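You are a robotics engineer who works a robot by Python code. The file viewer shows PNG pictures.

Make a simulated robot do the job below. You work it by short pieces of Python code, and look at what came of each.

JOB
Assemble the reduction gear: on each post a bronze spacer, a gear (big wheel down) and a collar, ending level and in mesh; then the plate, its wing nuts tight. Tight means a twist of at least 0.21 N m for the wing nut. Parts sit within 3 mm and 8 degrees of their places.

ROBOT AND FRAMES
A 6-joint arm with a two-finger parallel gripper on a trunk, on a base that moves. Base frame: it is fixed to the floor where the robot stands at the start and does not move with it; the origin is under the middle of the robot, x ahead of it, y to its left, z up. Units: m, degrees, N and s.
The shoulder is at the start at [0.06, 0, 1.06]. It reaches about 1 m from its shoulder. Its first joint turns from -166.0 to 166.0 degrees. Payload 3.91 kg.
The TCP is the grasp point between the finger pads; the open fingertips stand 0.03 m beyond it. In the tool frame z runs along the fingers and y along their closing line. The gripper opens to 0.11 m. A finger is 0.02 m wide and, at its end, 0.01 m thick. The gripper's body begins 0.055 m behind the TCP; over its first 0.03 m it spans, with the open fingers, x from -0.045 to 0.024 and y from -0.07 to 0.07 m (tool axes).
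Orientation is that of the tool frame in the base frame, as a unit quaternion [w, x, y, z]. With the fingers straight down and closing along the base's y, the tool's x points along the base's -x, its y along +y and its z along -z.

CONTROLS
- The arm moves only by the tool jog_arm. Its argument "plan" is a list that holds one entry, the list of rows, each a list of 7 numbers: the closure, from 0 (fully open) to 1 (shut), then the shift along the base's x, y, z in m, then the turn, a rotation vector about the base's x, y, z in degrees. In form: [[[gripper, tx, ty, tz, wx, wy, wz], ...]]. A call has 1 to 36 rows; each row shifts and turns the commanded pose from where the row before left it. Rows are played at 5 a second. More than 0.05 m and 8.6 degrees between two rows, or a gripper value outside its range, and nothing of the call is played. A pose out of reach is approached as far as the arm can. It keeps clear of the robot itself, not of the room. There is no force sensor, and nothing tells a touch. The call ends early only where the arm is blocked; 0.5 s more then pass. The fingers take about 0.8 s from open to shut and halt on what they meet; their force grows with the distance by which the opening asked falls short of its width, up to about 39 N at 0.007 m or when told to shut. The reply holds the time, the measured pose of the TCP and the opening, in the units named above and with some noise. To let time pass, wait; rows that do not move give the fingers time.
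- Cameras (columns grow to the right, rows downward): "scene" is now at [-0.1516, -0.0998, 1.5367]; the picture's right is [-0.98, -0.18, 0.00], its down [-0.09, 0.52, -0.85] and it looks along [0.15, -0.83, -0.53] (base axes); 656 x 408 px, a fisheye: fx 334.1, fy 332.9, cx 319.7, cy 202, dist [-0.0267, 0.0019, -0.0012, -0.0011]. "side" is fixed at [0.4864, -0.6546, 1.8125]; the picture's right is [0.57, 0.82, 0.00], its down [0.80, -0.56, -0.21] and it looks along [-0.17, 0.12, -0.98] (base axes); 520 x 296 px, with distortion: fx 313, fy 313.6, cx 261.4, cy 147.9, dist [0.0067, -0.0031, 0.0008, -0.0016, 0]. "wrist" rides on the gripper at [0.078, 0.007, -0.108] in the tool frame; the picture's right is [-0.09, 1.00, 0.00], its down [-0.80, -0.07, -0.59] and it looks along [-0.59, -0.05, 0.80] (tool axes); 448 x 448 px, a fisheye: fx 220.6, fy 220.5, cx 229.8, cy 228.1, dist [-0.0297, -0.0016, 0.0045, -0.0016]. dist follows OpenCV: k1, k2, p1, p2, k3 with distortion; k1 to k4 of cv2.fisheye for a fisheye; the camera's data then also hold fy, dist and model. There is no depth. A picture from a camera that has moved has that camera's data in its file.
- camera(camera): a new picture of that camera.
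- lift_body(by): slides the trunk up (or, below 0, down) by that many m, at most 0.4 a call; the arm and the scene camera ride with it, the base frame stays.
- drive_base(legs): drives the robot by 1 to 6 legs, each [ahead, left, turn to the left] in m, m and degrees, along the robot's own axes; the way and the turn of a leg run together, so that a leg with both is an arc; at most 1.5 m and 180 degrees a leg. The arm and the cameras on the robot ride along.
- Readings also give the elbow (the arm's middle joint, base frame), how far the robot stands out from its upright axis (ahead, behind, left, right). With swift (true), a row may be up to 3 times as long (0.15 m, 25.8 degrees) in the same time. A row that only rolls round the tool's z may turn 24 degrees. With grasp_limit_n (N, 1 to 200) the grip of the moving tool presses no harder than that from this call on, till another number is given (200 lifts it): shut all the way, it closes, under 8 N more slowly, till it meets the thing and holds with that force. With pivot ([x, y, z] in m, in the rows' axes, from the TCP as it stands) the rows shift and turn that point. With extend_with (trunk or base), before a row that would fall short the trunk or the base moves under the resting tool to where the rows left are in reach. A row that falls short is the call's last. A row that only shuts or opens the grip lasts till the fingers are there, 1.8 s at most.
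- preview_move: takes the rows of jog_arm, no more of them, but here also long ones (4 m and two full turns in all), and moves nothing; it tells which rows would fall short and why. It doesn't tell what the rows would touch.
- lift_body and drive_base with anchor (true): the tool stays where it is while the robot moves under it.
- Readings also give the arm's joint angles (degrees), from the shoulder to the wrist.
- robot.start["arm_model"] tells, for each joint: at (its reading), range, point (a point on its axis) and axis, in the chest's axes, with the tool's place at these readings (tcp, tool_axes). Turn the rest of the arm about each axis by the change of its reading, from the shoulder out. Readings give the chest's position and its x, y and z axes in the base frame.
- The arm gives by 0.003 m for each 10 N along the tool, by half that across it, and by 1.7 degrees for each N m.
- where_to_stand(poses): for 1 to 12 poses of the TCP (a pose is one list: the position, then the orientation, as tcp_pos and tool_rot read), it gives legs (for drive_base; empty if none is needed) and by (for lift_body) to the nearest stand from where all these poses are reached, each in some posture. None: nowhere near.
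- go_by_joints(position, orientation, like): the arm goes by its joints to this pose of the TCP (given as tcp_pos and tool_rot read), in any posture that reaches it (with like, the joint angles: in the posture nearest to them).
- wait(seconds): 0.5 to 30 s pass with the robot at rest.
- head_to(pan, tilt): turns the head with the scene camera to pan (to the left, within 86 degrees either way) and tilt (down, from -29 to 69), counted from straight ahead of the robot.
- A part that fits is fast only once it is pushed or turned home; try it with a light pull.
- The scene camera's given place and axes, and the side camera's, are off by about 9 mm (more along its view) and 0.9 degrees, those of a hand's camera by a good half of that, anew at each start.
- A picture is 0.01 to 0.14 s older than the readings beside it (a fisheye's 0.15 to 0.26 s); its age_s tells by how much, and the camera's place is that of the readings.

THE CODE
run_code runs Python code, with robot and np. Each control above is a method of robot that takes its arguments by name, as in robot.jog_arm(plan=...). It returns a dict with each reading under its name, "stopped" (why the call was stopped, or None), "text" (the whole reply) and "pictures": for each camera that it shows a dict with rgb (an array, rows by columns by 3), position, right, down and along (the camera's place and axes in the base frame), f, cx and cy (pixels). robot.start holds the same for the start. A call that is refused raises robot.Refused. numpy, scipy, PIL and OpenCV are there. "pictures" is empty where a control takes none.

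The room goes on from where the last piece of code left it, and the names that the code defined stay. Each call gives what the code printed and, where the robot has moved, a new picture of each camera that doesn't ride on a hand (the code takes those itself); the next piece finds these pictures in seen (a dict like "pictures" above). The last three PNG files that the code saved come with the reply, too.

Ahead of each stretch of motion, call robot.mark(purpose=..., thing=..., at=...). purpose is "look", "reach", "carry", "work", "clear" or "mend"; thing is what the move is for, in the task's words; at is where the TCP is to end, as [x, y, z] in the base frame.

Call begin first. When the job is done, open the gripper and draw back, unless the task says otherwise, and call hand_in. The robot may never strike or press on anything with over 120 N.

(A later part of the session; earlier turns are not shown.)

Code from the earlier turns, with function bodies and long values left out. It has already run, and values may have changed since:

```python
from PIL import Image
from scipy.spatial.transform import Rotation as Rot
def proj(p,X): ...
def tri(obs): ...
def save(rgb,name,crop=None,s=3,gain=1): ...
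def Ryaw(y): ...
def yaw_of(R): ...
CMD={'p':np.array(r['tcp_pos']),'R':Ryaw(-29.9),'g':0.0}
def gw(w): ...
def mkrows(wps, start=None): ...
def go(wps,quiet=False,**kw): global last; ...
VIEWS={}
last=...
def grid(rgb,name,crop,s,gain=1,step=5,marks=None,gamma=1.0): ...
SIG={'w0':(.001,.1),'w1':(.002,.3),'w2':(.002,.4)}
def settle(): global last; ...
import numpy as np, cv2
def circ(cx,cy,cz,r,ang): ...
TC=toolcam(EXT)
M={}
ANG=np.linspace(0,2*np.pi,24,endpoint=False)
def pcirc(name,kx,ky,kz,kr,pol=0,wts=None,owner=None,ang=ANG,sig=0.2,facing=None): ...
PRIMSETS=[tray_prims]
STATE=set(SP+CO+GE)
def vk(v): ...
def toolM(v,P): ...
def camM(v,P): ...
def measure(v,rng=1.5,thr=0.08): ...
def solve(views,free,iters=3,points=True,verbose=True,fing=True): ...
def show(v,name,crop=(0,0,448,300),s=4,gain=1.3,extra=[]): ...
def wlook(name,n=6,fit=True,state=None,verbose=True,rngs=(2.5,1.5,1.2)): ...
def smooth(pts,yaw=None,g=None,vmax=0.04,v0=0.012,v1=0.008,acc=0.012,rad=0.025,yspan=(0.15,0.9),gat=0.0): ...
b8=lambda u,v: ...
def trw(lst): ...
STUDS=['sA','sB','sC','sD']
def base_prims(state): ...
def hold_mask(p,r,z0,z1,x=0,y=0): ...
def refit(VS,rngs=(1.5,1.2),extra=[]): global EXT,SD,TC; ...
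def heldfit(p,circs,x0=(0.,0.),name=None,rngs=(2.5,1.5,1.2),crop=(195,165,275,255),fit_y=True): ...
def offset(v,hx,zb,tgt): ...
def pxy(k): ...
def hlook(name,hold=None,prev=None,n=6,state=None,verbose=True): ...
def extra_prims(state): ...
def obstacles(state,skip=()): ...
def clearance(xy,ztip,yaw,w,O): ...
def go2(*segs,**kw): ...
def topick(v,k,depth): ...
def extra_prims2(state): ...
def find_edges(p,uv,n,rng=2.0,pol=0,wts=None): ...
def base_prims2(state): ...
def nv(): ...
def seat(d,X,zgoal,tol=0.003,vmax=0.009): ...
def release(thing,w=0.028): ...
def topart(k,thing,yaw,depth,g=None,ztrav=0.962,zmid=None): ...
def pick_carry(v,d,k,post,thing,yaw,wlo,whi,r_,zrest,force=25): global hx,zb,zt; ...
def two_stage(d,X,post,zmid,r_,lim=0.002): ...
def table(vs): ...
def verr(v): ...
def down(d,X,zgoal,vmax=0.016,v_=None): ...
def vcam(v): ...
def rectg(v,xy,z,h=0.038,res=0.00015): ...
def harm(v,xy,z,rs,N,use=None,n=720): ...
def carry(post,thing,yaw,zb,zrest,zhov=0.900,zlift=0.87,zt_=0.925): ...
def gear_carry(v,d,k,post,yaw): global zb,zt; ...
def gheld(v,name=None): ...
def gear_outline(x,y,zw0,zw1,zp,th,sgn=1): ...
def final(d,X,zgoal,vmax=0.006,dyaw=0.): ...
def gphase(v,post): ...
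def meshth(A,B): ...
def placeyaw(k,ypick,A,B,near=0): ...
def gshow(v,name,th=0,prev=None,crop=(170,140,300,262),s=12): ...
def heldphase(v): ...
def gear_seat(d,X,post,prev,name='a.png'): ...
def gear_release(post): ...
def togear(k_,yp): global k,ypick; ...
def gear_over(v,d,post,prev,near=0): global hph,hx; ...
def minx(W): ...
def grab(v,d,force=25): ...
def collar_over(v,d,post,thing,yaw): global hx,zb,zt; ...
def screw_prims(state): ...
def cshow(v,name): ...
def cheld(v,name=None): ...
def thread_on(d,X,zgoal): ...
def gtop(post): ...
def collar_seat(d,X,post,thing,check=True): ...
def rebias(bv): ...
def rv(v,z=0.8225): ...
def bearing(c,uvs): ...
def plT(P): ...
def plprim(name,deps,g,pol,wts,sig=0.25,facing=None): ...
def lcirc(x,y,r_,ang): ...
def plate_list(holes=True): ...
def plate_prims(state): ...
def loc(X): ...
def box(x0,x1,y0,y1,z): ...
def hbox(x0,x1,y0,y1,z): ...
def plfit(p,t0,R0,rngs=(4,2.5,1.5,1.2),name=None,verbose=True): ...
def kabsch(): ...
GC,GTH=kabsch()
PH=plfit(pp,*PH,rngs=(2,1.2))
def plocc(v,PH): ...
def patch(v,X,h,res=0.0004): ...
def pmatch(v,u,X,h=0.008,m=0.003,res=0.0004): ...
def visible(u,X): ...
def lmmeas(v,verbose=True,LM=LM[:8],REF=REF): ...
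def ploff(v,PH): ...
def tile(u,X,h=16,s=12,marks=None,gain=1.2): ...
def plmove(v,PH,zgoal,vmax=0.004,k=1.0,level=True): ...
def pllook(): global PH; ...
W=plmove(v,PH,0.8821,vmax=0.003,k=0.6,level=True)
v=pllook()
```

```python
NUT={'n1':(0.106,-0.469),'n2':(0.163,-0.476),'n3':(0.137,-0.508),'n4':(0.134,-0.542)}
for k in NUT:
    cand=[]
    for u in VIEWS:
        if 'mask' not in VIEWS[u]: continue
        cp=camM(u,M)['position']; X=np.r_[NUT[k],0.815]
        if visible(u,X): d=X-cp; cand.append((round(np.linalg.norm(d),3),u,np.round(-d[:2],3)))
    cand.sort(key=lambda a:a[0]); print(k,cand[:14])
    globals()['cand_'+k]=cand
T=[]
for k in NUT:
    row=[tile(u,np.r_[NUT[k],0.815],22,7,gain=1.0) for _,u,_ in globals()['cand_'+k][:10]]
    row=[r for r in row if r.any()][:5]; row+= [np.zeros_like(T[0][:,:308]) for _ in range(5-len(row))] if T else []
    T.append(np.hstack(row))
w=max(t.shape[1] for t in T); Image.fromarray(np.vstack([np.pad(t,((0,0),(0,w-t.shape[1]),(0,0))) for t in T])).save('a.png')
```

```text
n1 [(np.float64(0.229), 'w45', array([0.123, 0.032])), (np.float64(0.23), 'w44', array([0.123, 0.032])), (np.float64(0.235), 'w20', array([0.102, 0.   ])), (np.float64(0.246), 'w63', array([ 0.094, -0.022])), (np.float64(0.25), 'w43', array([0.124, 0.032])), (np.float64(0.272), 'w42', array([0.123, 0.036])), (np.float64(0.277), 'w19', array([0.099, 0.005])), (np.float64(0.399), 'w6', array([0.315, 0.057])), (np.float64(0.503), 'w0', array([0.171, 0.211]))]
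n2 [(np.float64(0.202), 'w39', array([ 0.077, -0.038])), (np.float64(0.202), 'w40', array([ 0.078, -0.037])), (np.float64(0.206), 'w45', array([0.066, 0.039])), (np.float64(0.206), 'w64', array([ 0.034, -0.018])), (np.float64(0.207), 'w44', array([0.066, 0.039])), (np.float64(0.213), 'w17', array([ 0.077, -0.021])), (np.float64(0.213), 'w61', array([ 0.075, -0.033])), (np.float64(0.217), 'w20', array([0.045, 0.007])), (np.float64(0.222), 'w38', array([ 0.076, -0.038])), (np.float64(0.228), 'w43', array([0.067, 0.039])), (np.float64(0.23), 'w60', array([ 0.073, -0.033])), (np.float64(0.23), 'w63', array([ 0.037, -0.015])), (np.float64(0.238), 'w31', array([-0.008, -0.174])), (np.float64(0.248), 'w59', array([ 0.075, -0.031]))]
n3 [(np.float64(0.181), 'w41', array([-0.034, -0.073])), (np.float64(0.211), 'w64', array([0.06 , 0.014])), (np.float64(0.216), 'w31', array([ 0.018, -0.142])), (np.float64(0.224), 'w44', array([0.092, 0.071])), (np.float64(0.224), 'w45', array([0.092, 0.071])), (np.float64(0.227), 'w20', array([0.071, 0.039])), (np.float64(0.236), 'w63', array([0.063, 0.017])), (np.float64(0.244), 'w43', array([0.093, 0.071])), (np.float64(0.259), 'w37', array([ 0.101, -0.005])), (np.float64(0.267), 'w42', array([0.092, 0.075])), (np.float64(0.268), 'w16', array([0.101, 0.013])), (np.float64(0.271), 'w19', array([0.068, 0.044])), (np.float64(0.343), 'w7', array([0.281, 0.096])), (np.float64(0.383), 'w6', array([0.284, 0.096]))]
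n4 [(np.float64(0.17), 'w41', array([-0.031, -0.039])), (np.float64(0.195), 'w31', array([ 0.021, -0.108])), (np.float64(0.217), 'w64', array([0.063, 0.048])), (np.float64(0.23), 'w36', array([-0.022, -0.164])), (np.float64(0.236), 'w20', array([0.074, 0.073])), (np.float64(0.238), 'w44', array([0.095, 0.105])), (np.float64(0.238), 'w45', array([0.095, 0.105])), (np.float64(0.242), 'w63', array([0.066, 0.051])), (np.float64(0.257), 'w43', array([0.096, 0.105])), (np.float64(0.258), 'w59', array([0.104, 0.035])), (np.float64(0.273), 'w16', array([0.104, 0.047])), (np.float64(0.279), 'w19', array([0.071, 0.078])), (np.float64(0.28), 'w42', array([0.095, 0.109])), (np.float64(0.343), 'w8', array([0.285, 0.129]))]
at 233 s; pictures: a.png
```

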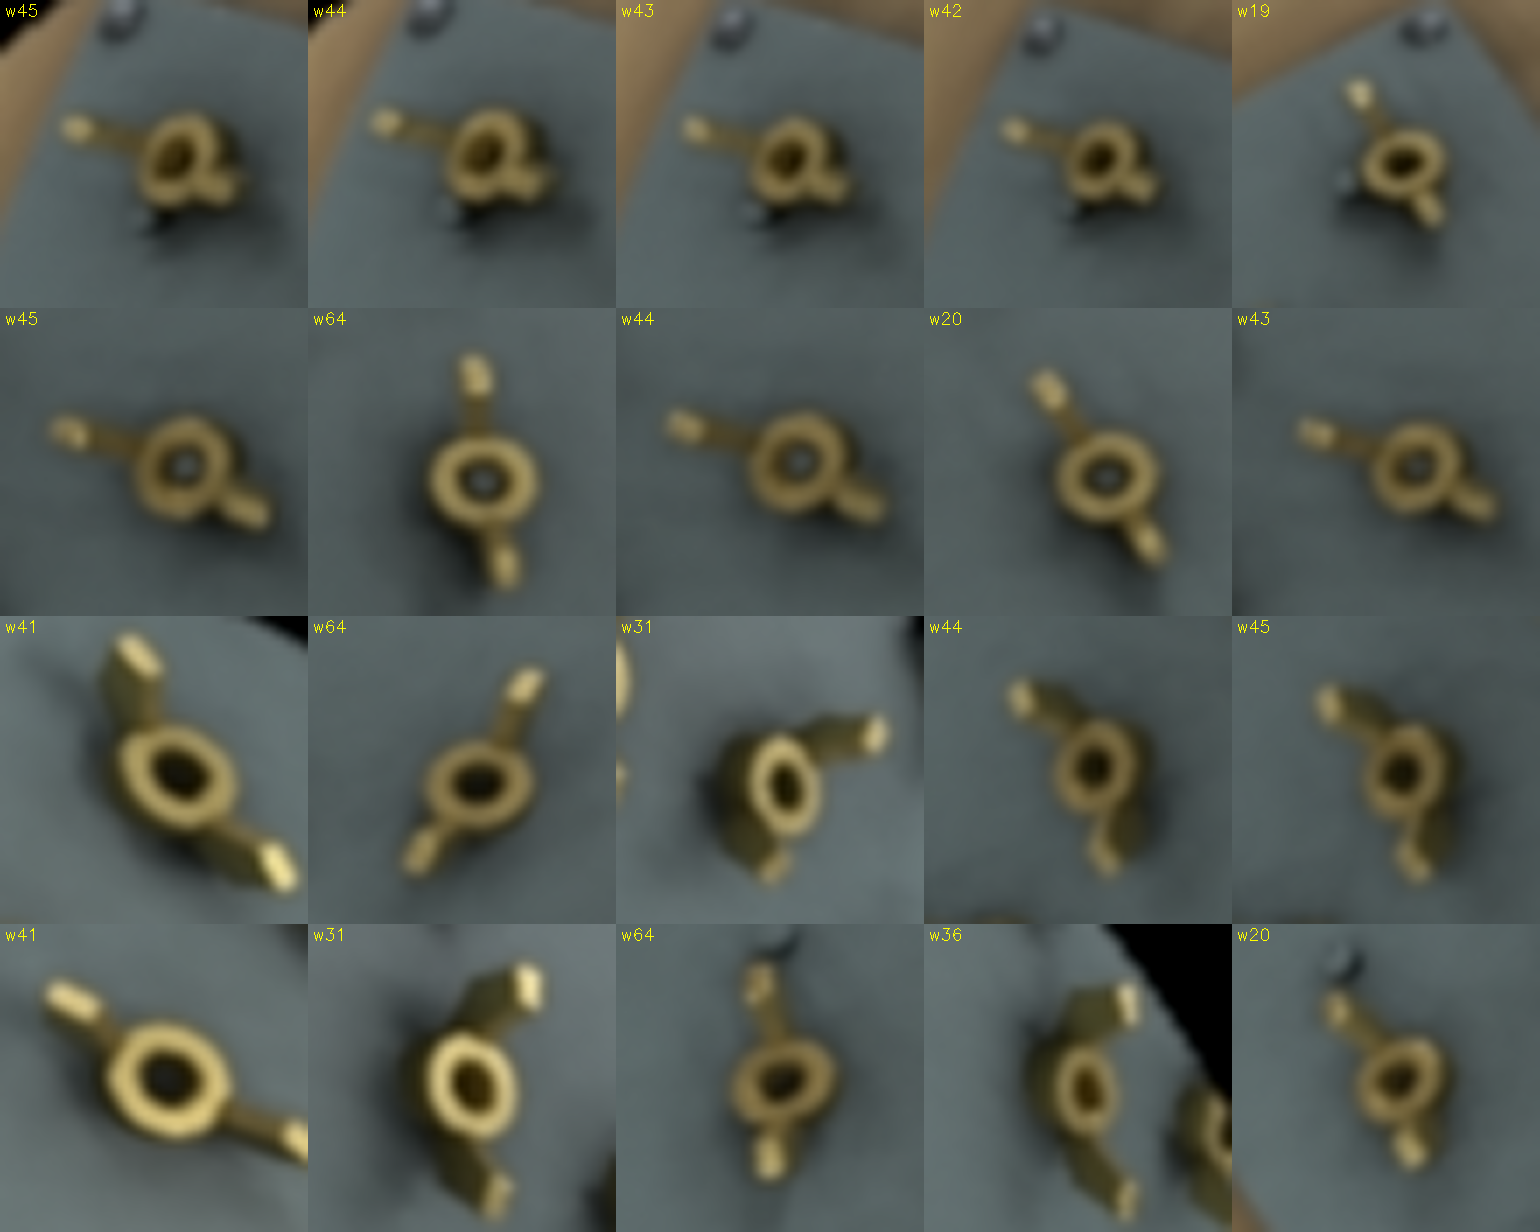

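```python
for k in NUT: M[k+'x'],M[k+'y']=NUT[k]
M['nz']=0.815; M['nri']=0.0034; M['nro']=0.0066
def nut_prims(state):
    L=[]
    for k in NUT:
        if k not in state: continue
        L.append(pcirc(k+'i',k+'x',k+'y','nz','nri',+1,[1,0,-1],k,ang=ANG[::2],sig=0.3))
        L.append(pcirc(k+'o',k+'x',k+'y','nz','nro',-1,[1,0,-1],k,sig=0.3))
    return L,[]
PRIMSETS.append(nut_prims); STATE|=set(NUT)
NVW=['w19','w20','w31','w41','w42','w43','w44','w45','w63','w64','w37','w59','w60','w61','w36']
for u in NVW: VIEWS[u]['state']|=set(NUT); VIEWS[u]['state'].discard('PLREST')
fr=[k+a for k in NUT for a in 'xy']+['nz','nri','nro']
for rng in (2,1.5,1.2):
    for u in NVW: measure(u,rng)
    SD=solve(NVW,fr,2,verbose=False)
print({k:(round(M[k],4),round(SD[k]*1e3,2)) for k in fr})
# wing tips: bright yellow blobs
def wingfit(k,a0,views):
    obs={1:[],-1:[]}
    for u in views:
        cam=camM(u,M); rgb=VIEWS[u]['rgb']; Y=rgb[...,0]-rgb[...,2]+0.5*rgb[...,0]
        for s in (1,-1):
            X=np.r_[pxy(k)+s*0.013*np.array([np.cos(np.radians(a0)),np.sin(np.radians(a0))]),0.823]
            if not visible(u,X): continue
            c=proj(cam,X)[0]; yy,xx=np.mgrid[:448,:448]; m=np.hypot(xx-c[0],yy-c[1])<3.8
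            w=np.clip(Y-0.8*Y[m].max(),0,None)*m; obs[s].append((cam,np.array([(w*xx).sum(),(w*yy).sum()])/w.sum()))
    P=[]
    for s in(1,-1):
        o=obs[s]
        for it in range(3):
            X,e=tri(o); e=np.linalg.norm(e,axis=1); o=[a for a,b in zip(o,e) if b<max(1.0,np.median(e)*1.5)]
        P.append(X); print(k,s,np.round(X,4),len(o),np.round(np.median(e),2))
    d=P[0]-P[1]; a=np.degrees(np.arctan2(d[1],d[0])); print('   angle %.1f half-span %.1f mid off'%(a,np.linalg.norm(d)*500),np.round(((P[0]+P[1])[:2]/2-pxy(k))*1e3,2)); return a
NA={}
for k,a0 in zip(NUT,(0,5,-25,5)):
    a=wingfit(k,a0,NVW); NA[k]=wingfit(k,a,NVW)
```

```text
{'n1x': (np.float64(0.1079), np.float64(0.07)), 'n1y': (np.float64(-0.4678), np.float64(0.05)), 'n2x': (np.float64(0.1654), np.float64(0.04)), 'n2y': (np.float64(-0.4741), np.float64(0.04)), 'n3x': (np.float64(0.1381), np.float64(0.05)), 'n3y': (np.float64(-0.5065), np.float64(0.04)), 'n4x': (np.float64(0.1343), np.float64(0.04)), 'n4y': (np.float64(-0.5409), np.float64(0.04)), 'nz': (np.float64(0.8152), np.float64(0.06)), 'nri': (np.float64(0.0033), np.float64(0.03)), 'nro': (np.float64(0.0061), np.float64(0.02))}
n1 1 [ 0.1186 -0.4677  0.8225] 8 0.11
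n1 -1 [ 0.0956 -0.4674  0.8243] 5 0.14
   angle -0.6 half-span 11.5 mid off [-0.8   0.21]
n1 1 [ 0.1184 -0.4678  0.8222] 8 0.21
n1 -1 [ 0.0956 -0.4674  0.8243] 5 0.14
   angle -0.8 half-span 11.5 mid off [-0.88  0.18]
n2 1 [ 0.1774 -0.4734  0.8235] 13 0.34
n2 -1 [ 0.1525 -0.4746  0.8234] 12 0.33
   angle 2.8 half-span 12.4 mid off [-0.43  0.07]
n2 1 [ 0.1773 -0.4734  0.8235] 13 0.35
n2 -1 [ 0.1525 -0.4746  0.8234] 12 0.33
   angle 2.8 half-span 12.4 mid off [-0.44  0.07]
n3 1 [ 0.149  -0.5123  0.8251] 11 0.47
n3 -1 [ 0.1271 -0.4997  0.8236] 10 0.28
   angle -30.1 half-span 12.7 mid off [0.01 0.45]
n3 1 [ 0.1491 -0.5124  0.8252] 11 0.46
n3 -1 [ 0.1271 -0.4997  0.8235] 9 0.32
   angle -30.1 half-span 12.7 mid off [0.03 0.42]
n4 1 [ 0.147  -0.5413  0.8235] 13 0.37
n4 -1 [ 0.1218 -0.5406  0.823 ] 9 0.23
   angle -1.6 half-span 12.6 mid off [ 0.1  -0.01]
n4 1 [ 0.1471 -0.5413  0.8235] 13 0.29
n4 -1 [ 0.1219 -0.5405  0.823 ] 9 0.21
   angle -1.7 half-span 12.6 mid off [ 0.15 -0.02]
at 233 s; pictures: none, as the robot has not moved
```

```python
release('plate',0.025); STATE.add('PLATE')
v=pllook()
pt,Rt=toolM(v,M); t=pt+Rt@PH[0]; R=Rt@PH[1]; print(t,Rot.from_matrix(R).as_rotvec(degrees=True))
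```

```text
t 234.0 tcp [ 0.3528 -0.5298  0.9216] err(mm) [-2.3  1.3  0.8] yaw 3.55 rot err [ 0.3   0.19 -0.02] w 0.0247 J [35.3, 32.8, 0.0, 111.5, -0.1, 35.8, -68.7] stopped None
plate in hand mm [ 0.22 28.81 34.83] rot [ 0.26 -0.04 -0.17] n 162 rms 0.36
[ 0.231 -0.646  0.812] 10 [-0.03  0.12] [0.23 0.12]
[ 0.326 -0.641  0.812] 10 [0.04 0.19] [0.2  0.18]
[ 0.283 -0.718  0.812] 10 [0.05 0.22] [0.37 0.14]
[ 0.404 -0.709  0.812] 9 [-0.12  0.36] [0.34 0.2 ]
[ 0.402 -0.638  0.811] 7 [-0.03  0.15] [0.32 0.27]
[ 0.452 -0.635  0.811] 6 [-0.48 -0.4 ] [0.2  0.34]
w72 (93, np.float64(0.11)) [ 1.29 -0.5   0.07] [ 0.03  0.01 -0.01]
centre to go mm [0.02 0.02] yaw to go -0.18 tilt [0.4  0.08]
  sA to go [0.23 0.25] underside z 0.8845
  sB to go [-0.03  0.33] underside z 0.8838
  sC to go [-0.2  -0.46] underside z 0.8835
  sD to go [ 0.12 -0.28] underside z 0.8842
[ 0.352  -0.5016  0.887 ] [0.4016 0.0933 3.3699]
at 235 s; pictures: scene, side, a.png
```

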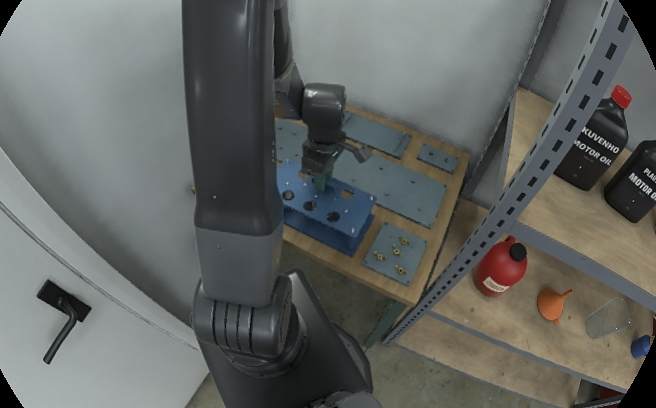

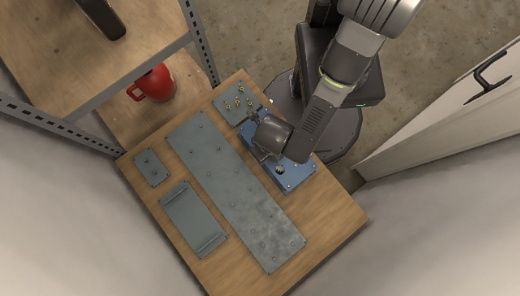

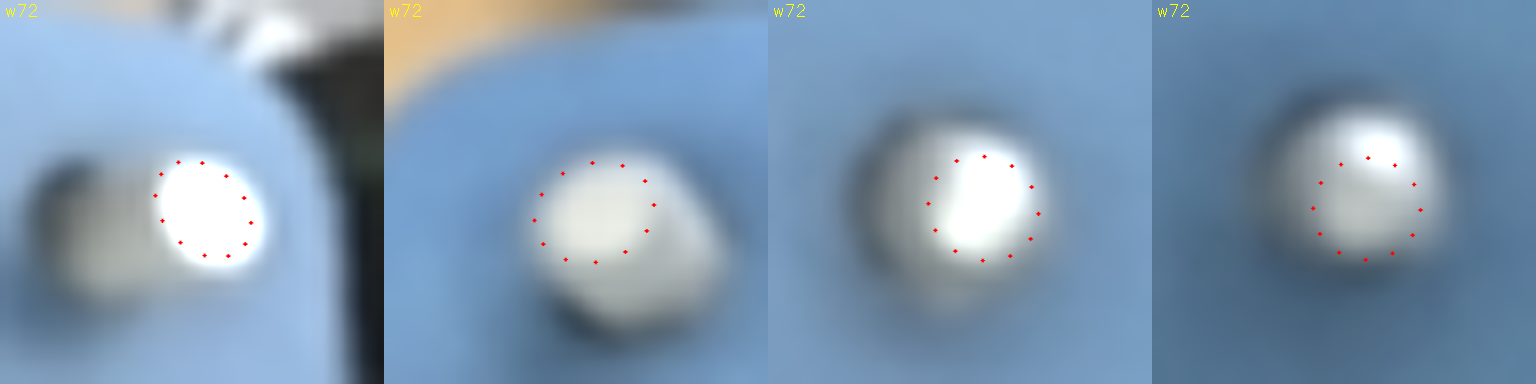

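```python
for u in VIEWS:
    if 'state' in VIEWS[u]: VIEWS[u]['state'].discard('PLREST')
    if 'meas' in VIEWS[u]: VIEWS[u]['meas']=[m for m in VIEWS[u]['meas'] if not m[0].name.startswith('pl')]
M.update(plx=0.3520,ply=-0.5016,plz=0.8869,plth=np.radians(3.3),plrx=0.,plry=0.,stz=0.897,stt=0.0023)
def plate_on(state):
    if 'PLATE' not in state: return [],[]
    t,R=plT(M); occ=[('h',*(t+R@[x,-0.0292,0])[:2],0.009,t[2],t[2]+0.02) for x in np.arange(-0.027,0.028,0.009)]
    L=plate_list(False)
    for k in STUDS:
        if 'N'+k in state: occ.append(('N'+k,*pxy(k),0.017,t[2],t[2]+0.028))
        else: L.append(pcirc(k+'tip',k+'x',k+'y','stz','stt',-1,'L',k,ang=ANG[::3],sig=0.5))
    return L,occ
PRIMSETS.append(plate_on)
def plocc_w(cp,X):
    t,R=plT(M); c=R.T@(cp-t); Y=(X-t)@R; out=np.zeros(len(X),bool)
    for z in (-0.0005,-0.004):
        s=(z-c[2])/np.minimum(Y[:,2]-c[2],-1e-9); Q=c+s[:,None]*(Y-c)
        out|=(np.abs(Q[:,0])<0.1265)&(np.abs(Q[:,1])<0.0625)&(s<1)&(Y[:,2]<-0.001)
    return out
def hlook2(hold=None,verbose=True,pic=None):
    v=nv(); p=wlook(v,6,fit=False); p['occf']=plocc_w
    if hold: hold_mask(p,*hold)
    SIG[v]=(.0012,.12)
    for rng in (2.5,1.5,1.2): measure(v,rng); SD=solve([v],vk(v),2,verbose=verbose and rng==1.2)
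    p['SD']=np.array([SD[k] for k in vk(v)])
    if verbose: print('  sd',np.round(p['SD'][:3]*1e3,2),np.round(np.degrees(p['SD'][3:]),2),'true-cmd',np.round(verr(v)*1e3,2))
    if pic: show(v,pic,(0,0,448,320),3)
    return v
k='n2'; q=pxy(k); robot.mark(purpose='reach',thing='wing nut',at=[float(q[0]),float(q[1]),0.839])
p=CMD['p']; 
W=smooth([[p[0],p[1],0.955],[q[0]+0.01,q[1]-0.003,0.955],[q[0],q[1],0.90],[q[0],q[1],0.866]],yaw=NA[k],v0=0.008,v1=0.006,rad=0.035,g=gw(0.024))
W=[(w[0],Ryaw(yaw_of(w[1])),*w[2:]) for w in W]
print(np.round([w[0] for w in W],3),minx(W))
go(W); settle(); v=hlook2(pic='a.png')
```

```text
[[ 0.355 -0.531  0.928]
 [ 0.353 -0.531  0.947]
 [ 0.327 -0.523  0.955]
 [ 0.291 -0.512  0.955]
 [ 0.255 -0.501  0.955]
 [ 0.219 -0.49   0.955]
 [ 0.184 -0.48   0.949]
 [ 0.168 -0.475  0.916]
 [ 0.165 -0.474  0.889]
 [ 0.165 -0.474  0.872]
 [ 0.165 -0.474  0.866]] [0.243, 0.241, 0.215, 0.179, 0.143, 0.107, 0.072, 0.057, 0.054, 0.054, 0.054]
t 237.2 tcp [ 0.1638 -0.4736  0.8672] err(mm) [-1.6  0.5  1.2] yaw 3.09 rot err [ 0.23 -0.11  0.26] w 0.0247 J [66.3, 38.4, 0.0, 121.1, 0.2, 20.7, -99.4] stopped None
w73 (211, np.float64(0.29)) [ 1.05  0.2  -0.15] [-0.02 -0.08 -0.05]
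  sd [0.11 0.08 0.18] [0.05 0.08 0.06] true-cmd [-1.33  1.55  1.45]
at 238 s; pictures: scene, side, a.png
```

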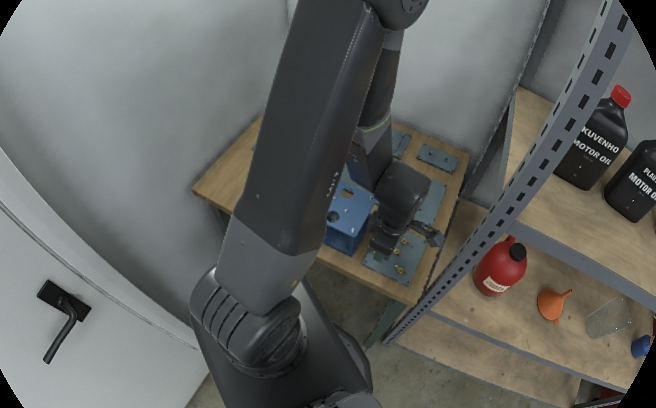

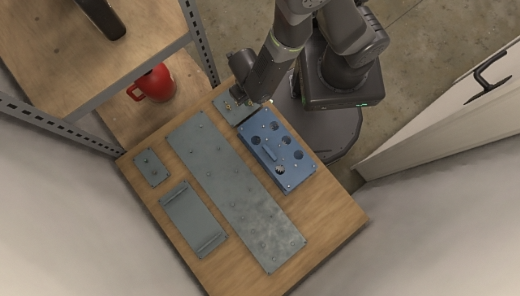

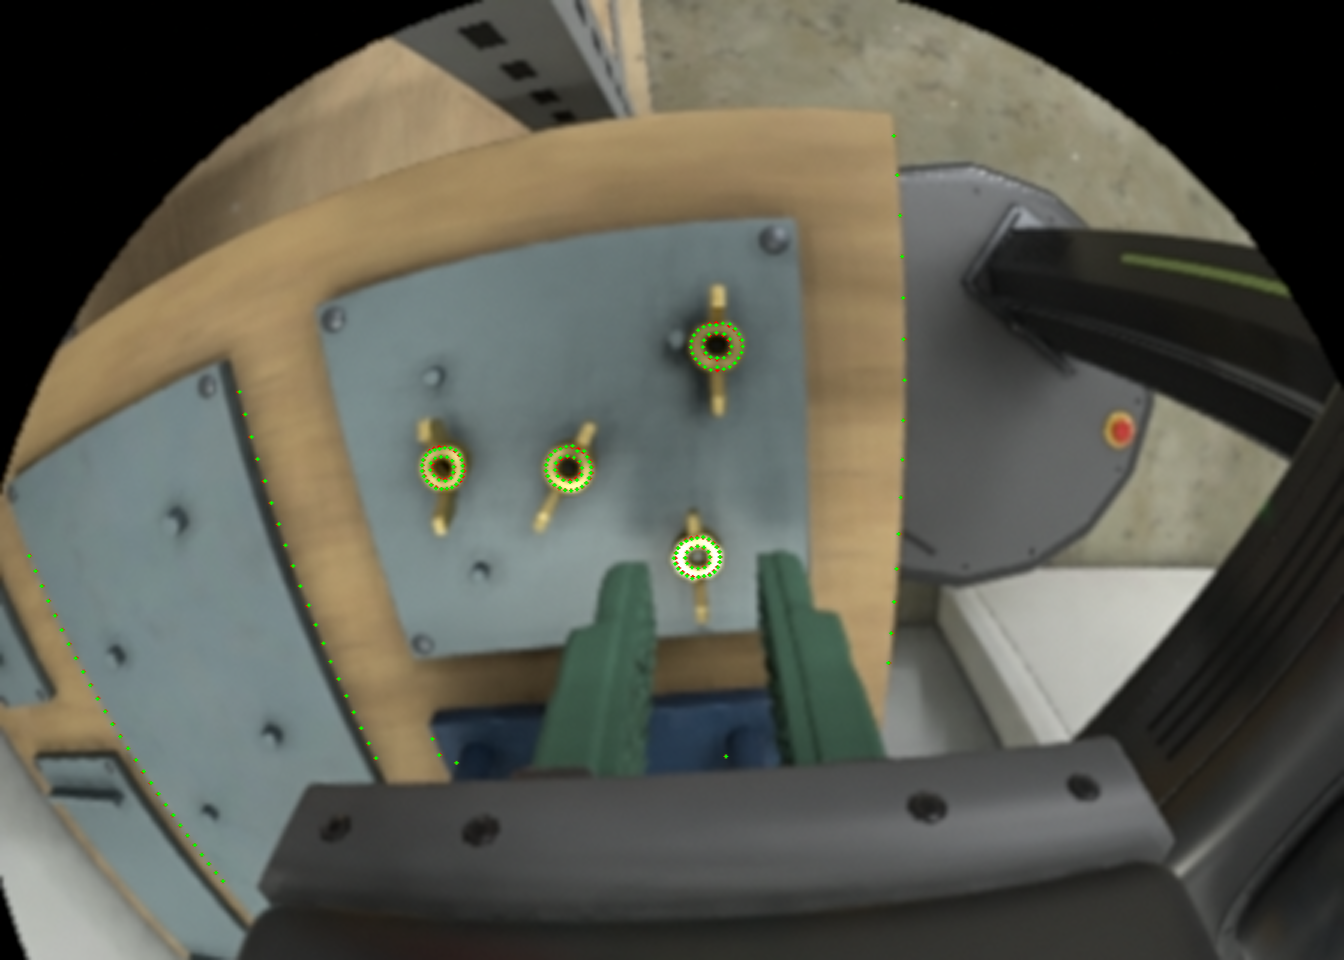

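```python
def nutgrab(v,k,ztip=0.0022,force=200):
    pt,Rt=toolM(v,M); tip=pt+Rt@[0,0,0.027]; d=np.r_[pxy(k)-tip[:2],M['trz']+ztip+0.03-pt[2]]; p=CMD['p']
    e=(verr(v)-[0,0.001,0])*(1-np.exp(-np.linalg.norm(d)/0.07)); print('d',np.round(d*1e3,2),'e',np.round(e*1e3,2))
    W=smooth([p+[d[0],d[1],d[2]*0.3],p+d+e],vmax=0.012,v0=0.006,v1=0.004,acc=0.005)
    go(W+[(None,None,None),(None,None,1.0)],grasp_limit_n=force); settle()
nutgrab(v,'n2'); STATE.discard('n2')
v=hlook2(hold=(0.016,0.014,0.033)); pt,Rt=toolM(v,M); print(pt, Rt.T@(np.r_[pxy('n2'),M['nz']]-pt)*1e3)
grid(VIEWS[v]['rgb'],'a.png',(195,165,275,255),12,1.3)
```

```text
d [  1.24  -1.65 -28.34] e [-0.45  0.18  0.48]
t 239.4 tcp [ 0.1644 -0.4751  0.8383] err(mm) [-1.8  0.4  0.2] yaw 2.52 rot err [ 0.   -0.11 -0.32] w 0.011 J [66.1, 43.8, 0.0, 120.9, 0.3, 15.4, -98.9] stopped None
w74 (162, np.float64(0.39)) [1.25 0.18 0.84] [ 0.06 -0.08 -0.02]
  sd [0.08 0.08 0.16] [0.06 0.08 0.06] true-cmd [-0.54  0.6   1.  ]
[ 0.1656 -0.4749  0.8391] [ 0.3063  0.8546 23.9706]
at 240 s; pictures: scene, side, a.png
```

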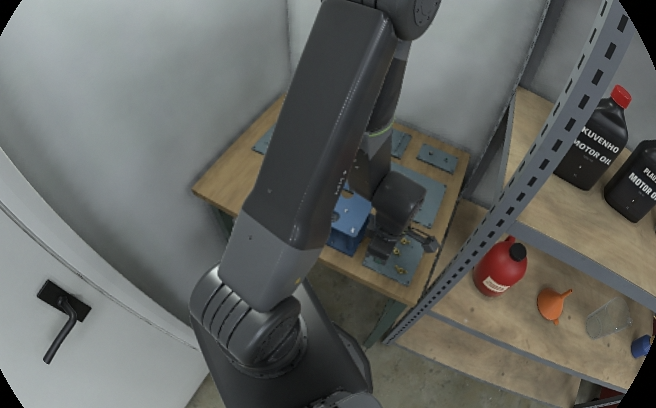

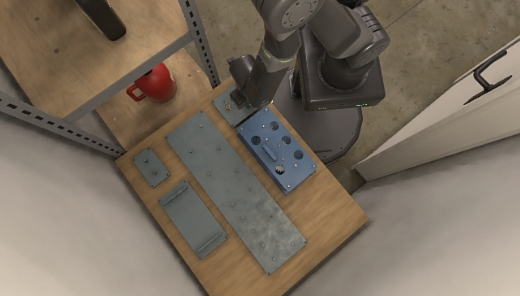

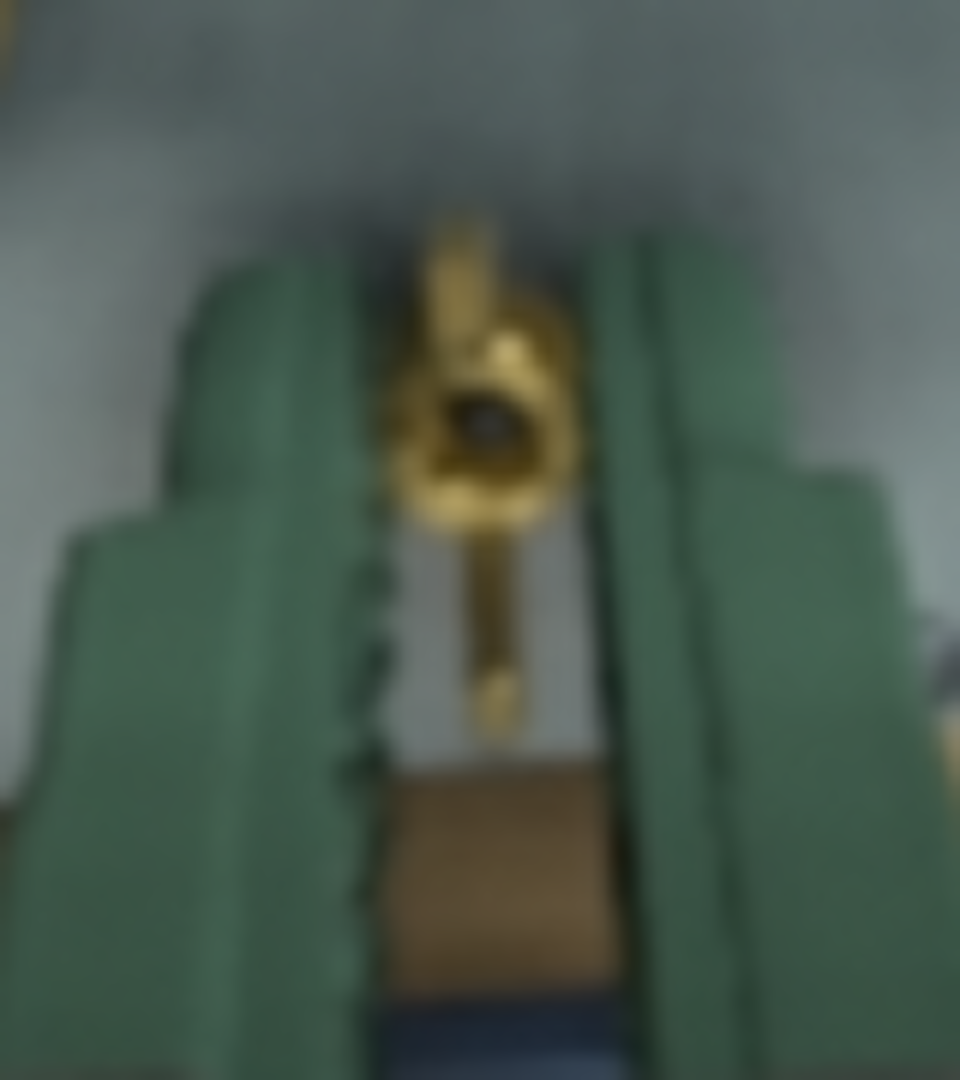

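```python
def cyaw():
    J=last['joint angles']; y=yaw_of(CMD['R']); yj=-29.8-J[0]-J[6]; return y+360*round((yj-y)/360)
def path(pts,yaw=None,g=None,vmax=0.04,v0=0.012,v1=0.008,acc=0.012,rad=0.025,yspan=(0.15,0.9),gat=0.0,turn=8.4):
    P=[CMD['p']]+[np.array(p,float) for p in pts]; D=[P[0]]
    for i in range(1,len(P)-1):
        a,b,c=P[i-1],P[i],P[i+1]; la,lc=np.linalg.norm(b-a),np.linalg.norm(c-b)
        ra=min(rad,la*(0.5 if i>1 else 0.4)); rc=min(rad,lc*(0.5 if i<len(P)-2 else 0.4))
        s,e=b+(a-b)*ra/la,b+(c-b)*rc/lc
        for t in np.linspace(0,1,9): D.append((1-t)**2*s+2*t*(1-t)*b+t*t*e)
    D.append(P[-1]); D=np.array(D); S=np.r_[0,np.cumsum(np.linalg.norm(np.diff(D,axis=0),axis=1)+1e-9)]; L=S[-1]
    y0=cyaw(); dy=0 if yaw is None else yaw-y0; n=1
    while True:
        v=np.minimum(np.minimum(v0+acc*np.arange(n),v1+acc*np.arange(n)[::-1]),vmax)
        if v.sum()>=L:
            s=np.cumsum(v)*L/v.sum(); f=np.clip((np.arange(1,n+1)/n-yspan[0])/(yspan[1]-yspan[0]),0,1)
            if turn>9: f=0.5*f+0.5*f*f*(3-2*f)
            if np.abs(np.diff(np.r_[0,f*dy])).max()<=turn: break
        n+=1
    return [(np.array([np.interp(s[i],S,D[:,j]) for j in range(3)]),Ryaw(y0+f[i]*dy),g if (g is not None and s[i]>=gat) else None,0.05,max(8.6,turn+0.1)) for i in range(n)]
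def pr(W): print(np.array([np.r_[np.round(w[0],3),round(yaw_of(w[1]))] for w in W]))
q=pxy('sA'); p=CMD['p']; ZB=0.0322
robot.mark(purpose='carry',thing='wing nut',at=[float(q[0]),float(q[1]),0.897+ZB])
W=path([[p[0],p[1],0.945],[q[0],q[1]-0.001,0.955],[q[0],q[1]-0.001,0.904+ZB]],yaw=85,v0=0.006,v1=0.005,acc=0.008,yspan=(0.2,0.98),rad=0.035); pr(W)
print(robot.preview_move(plan=[mkrows(W)[0]])['text'][:200])
go(W); settle(); v=hlook2(hold=(0.016,0.014,0.033),pic='a.png')
grid(VIEWS[v]['rgb'],'b.png',(195,160,275,255),12,1.3)
```

```text
[[ 0.166 -0.476  0.841  3.   ]
 [ 0.166 -0.476  0.849  3.   ]
 [ 0.166 -0.476  0.861  6.   ]
 [ 0.166 -0.476  0.877 14.   ]
 [ 0.166 -0.476  0.898 22.   ]
 [ 0.167 -0.475  0.92  30.   ]
 [ 0.176 -0.473  0.939 38.   ]
 [ 0.195 -0.47   0.949 47.   ]
 [ 0.214 -0.466  0.951 55.   ]
 [ 0.23  -0.463  0.952 63.   ]
 [ 0.238 -0.461  0.946 71.   ]
 [ 0.238 -0.461  0.939 79.   ]
 [ 0.238 -0.461  0.936 85.   ]]
every row is in reach
t 243.4 tcp [ 0.2373 -0.4603  0.9355] err(mm) [-0.3  0.7 -0.7] yaw 84.81 rot err [-0.01 -0.16 -0.19] w 0.011 J [52.0, 24.0, 0.0, 124.0, 0.2, 31.9, -166.9] stopped None
w75 (402, np.float64(0.19)) [0.86 0.09 0.19] [-0.14  0.04 -0.09]
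  sd [0.09 0.09 0.09] [0.05 0.03 0.02] true-cmd [ 0.55  0.76 -0.51]
at 244 s; pictures: scene, side, a.png, b.png
```

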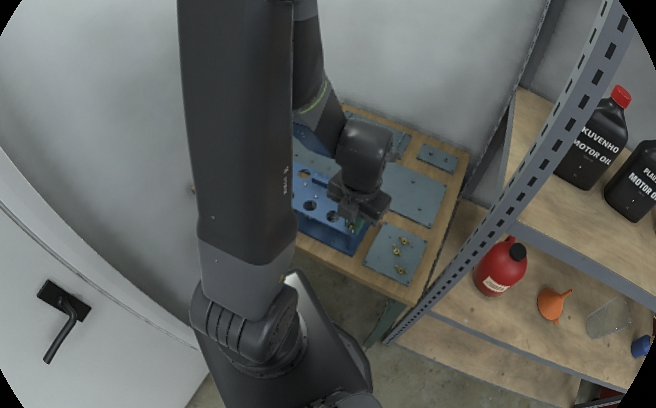

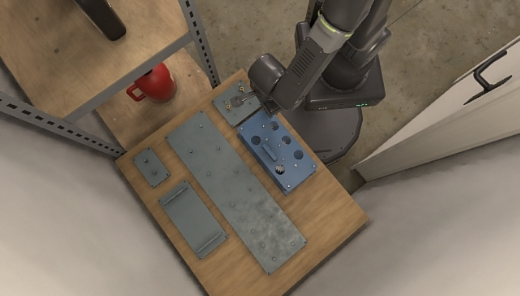

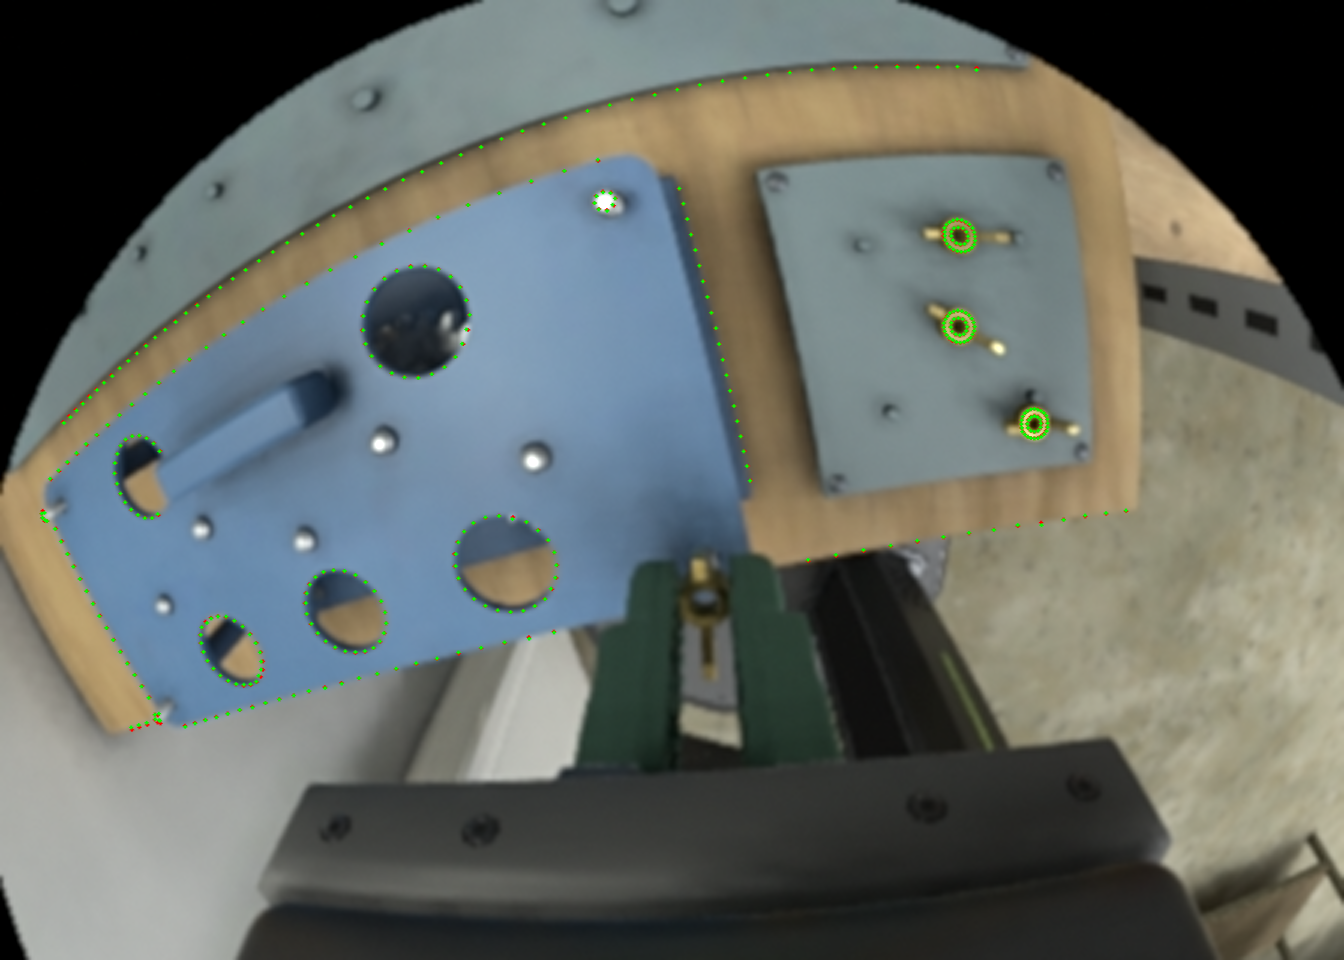

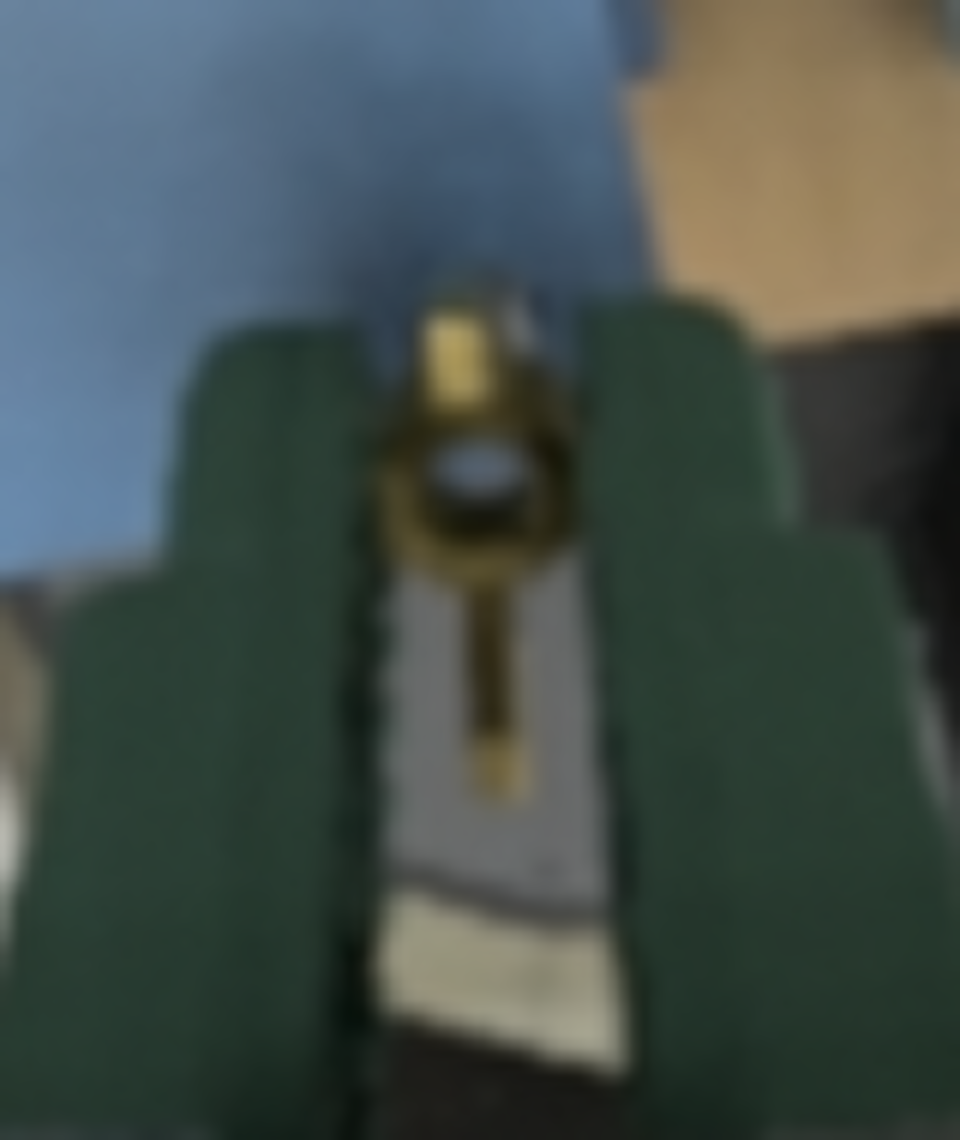

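```python
def nutover(v,hx,zt,name=None,ang=0,s=12):
    a=np.radians(ang); u=np.array([np.cos(a),np.sin(a),0]); n=np.array([-u[1],u[0],0]); c=np.r_[hx,zt]
    Wg=np.array([c+sg*r*u+w*n-[0,0,0.0085] for sg in(1,-1) for r in(0.0105,0.0125,0.0145) for w in(-.0015,.0015)])
    return grid(VIEWS[v]['rgb'],name,(210,175,260,235),s,1.8,marks=[(proj(TC,circ(*hx,zt,0.0061,ANG)[0]),(255,0,0)),(proj(TC,circ(*hx,zt,0.0033,ANG[::2])[0]),(255,0,0)),(proj(TC,circ(*hx,zt+0.0082,0.0033,ANG[::2])[0]),(0,255,255)),(proj(TC,Wg),(0,255,0))])
for u in ('w74','w75'):
    hx=heldfit(VIEWS[u],[(0.024,0.0061,np.r_[120:170:8,195:245:8],-1,[1,0,-1])],rngs=(2,1.5),x0=(0.0003,0))
Image.fromarray(np.hstack([nutover(u,(0.0003,0.),0.024,s=16) for u in('w74','w75')])).save('a.png')
d,X=offset('w75',(0.0003,0),ZB,pxy('sA'))
```

```text
held xy mm [-0.18  0.07] dr [-0.15] n [14]
held xy mm [-1.27  0.04] dr [-0.25] n [12]
part bottom [ 0.2382 -0.4606  0.9035] to go mm [-0.59  0.62] tilt [-0.15 -0.12  0.  ]
at 244 s; pictures: a.png
```

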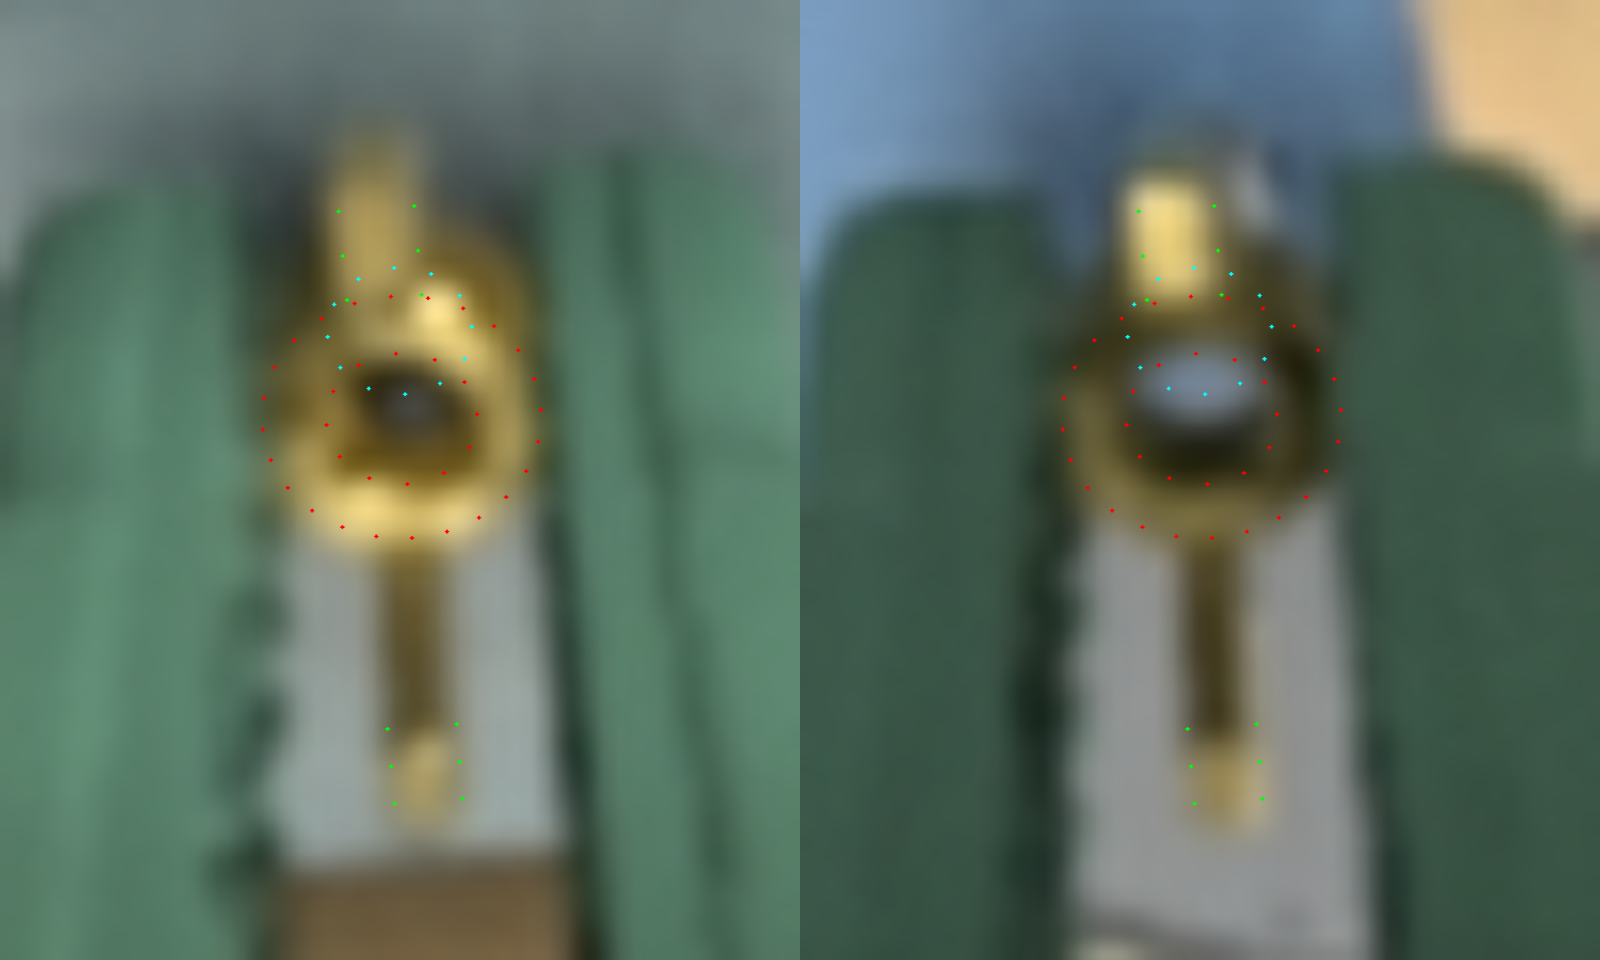

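```python
d,X=offset('w75',(0.0001,0),ZB,pxy('sA')); p=CMD['p']+[d[0],d[1],0]; dz=0.8935-X[2]
go([(p+[0,0,-0.002],None,None),(p+[0,0,-0.005],None,None),(p+[0,0,dz],None,None,0.002)]); settle()
v=hlook2(hold=(0.016,0.014,0.033)); d,X=offset(v,(0.0001,0),ZB,pxy('sA'))
Image.fromarray(np.hstack([nutover(u,(0.0001,0.),0.024,s=14) for u in('w75',v)])).save('a.png')
```

```text
part bottom [ 0.2382 -0.4604  0.9035] to go mm [-0.61  0.42] tilt [-0.15 -0.12  0.  ]
t 245.1 tcp [ 0.2361 -0.4597  0.9259] err(mm) [-0.9  0.8 -0.3] yaw 84.81 rot err [-0.01 -0.16 -0.19] w 0.011 J [52.0, 25.7, 0.0, 124.4, 0.2, 29.8, -166.9] stopped None
w76 (396, np.float64(0.17)) [ 1.78 -0.46  0.66] [-0.12  0.04 -0.09]
  sd [0.08 0.08 0.08] [0.05 0.03 0.02] true-cmd [0.88 0.39 0.35]
part bottom [ 0.2379 -0.4603  0.8944] to go mm [-0.33  0.36] tilt [-0.12 -0.12  0.  ]
at 246 s; pictures: scene, side, a.png
```

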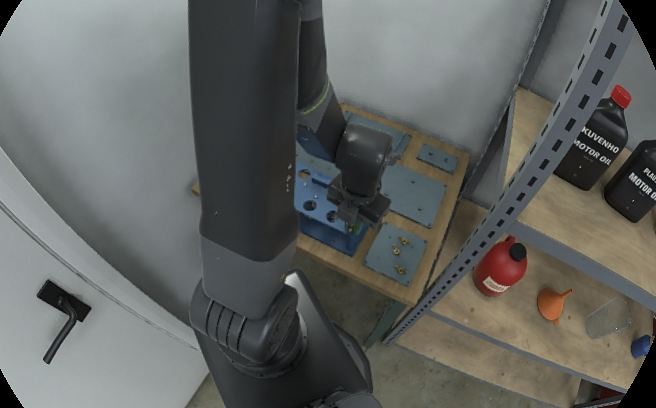

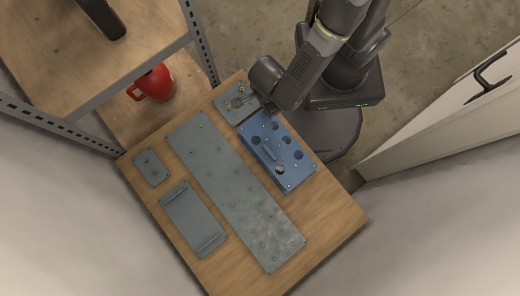

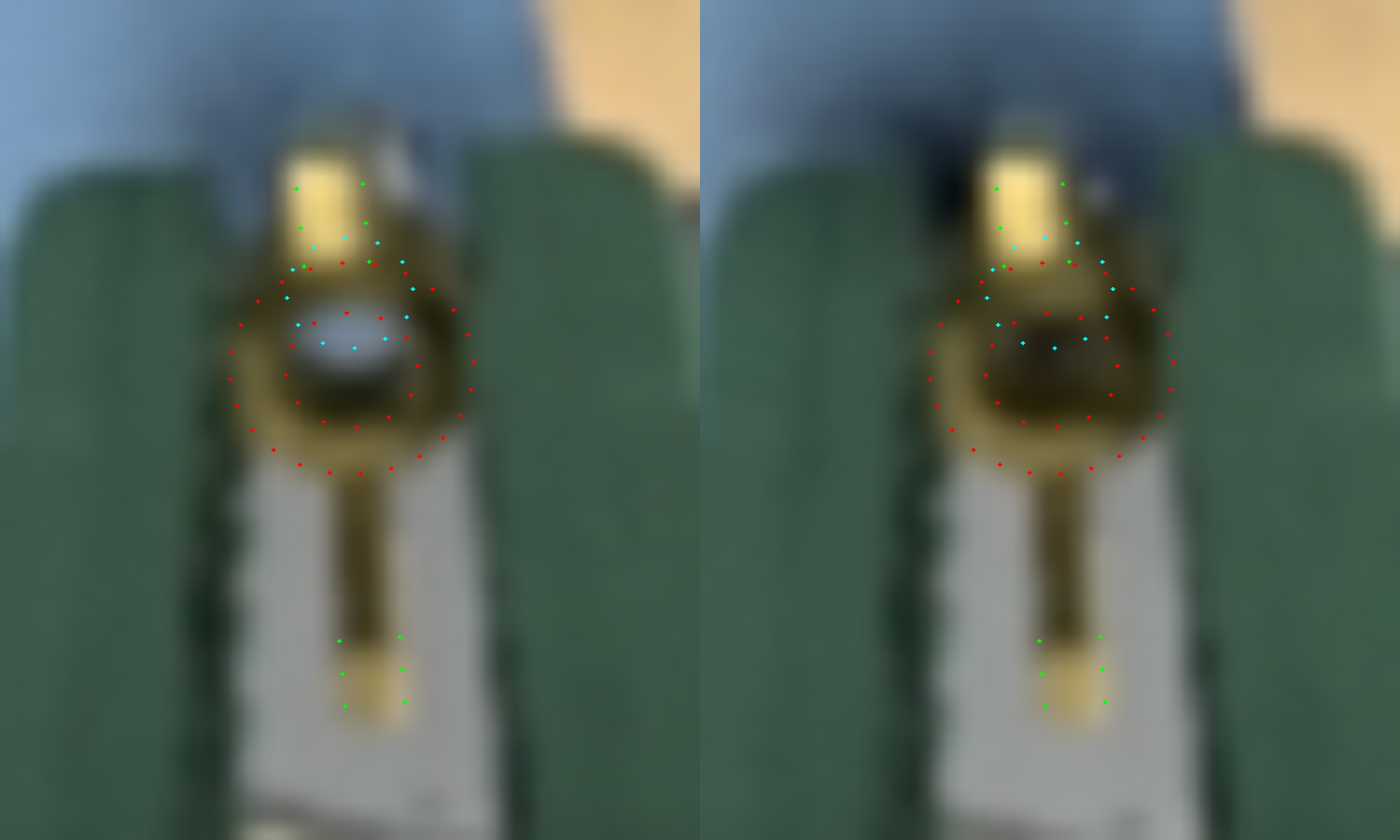

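```python
robot.mark(purpose='work',thing='wing nut',at=[float(q[0]),float(q[1]),0.887+ZB])
p=CMD['p']+[d[0]*0.7,d[1]*0.7,0]
go([(p+[0,0,-0.0025],None,None,0.0015)]); settle()
v=hlook2(hold=(0.016,0.014,0.033)); d,X=offset(v,(0.0001,0),ZB,pxy('sA'))
Image.fromarray(np.hstack([nutover(u,(0.0001,0.),0.024,s=14) for u in('w76',v)])).save('a.png')
```

```text
t 246.2 tcp [ 0.2354 -0.4593  0.9239] err(mm) [-1.4  1.   0.2] yaw 84.81 rot err [ 0.07 -0.25 -0.19] w 0.011 J [52.2, 26.3, 0.0, 124.5, 0.4, 29.2, -167.2] stopped None
w77 (391, np.float64(0.2)) [ 1.9  -0.53 -0.56] [-0.15  0.09 -0.09]
  sd [0.08 0.08 0.08] [0.05 0.03 0.02] true-cmd [ 0.63  0.47 -0.27]
part bottom [ 0.2375 -0.46    0.8912] to go mm [0.13 0.  ] tilt [-0.08 -0.16  0.  ]
at 247 s; pictures: scene, side, a.png
```

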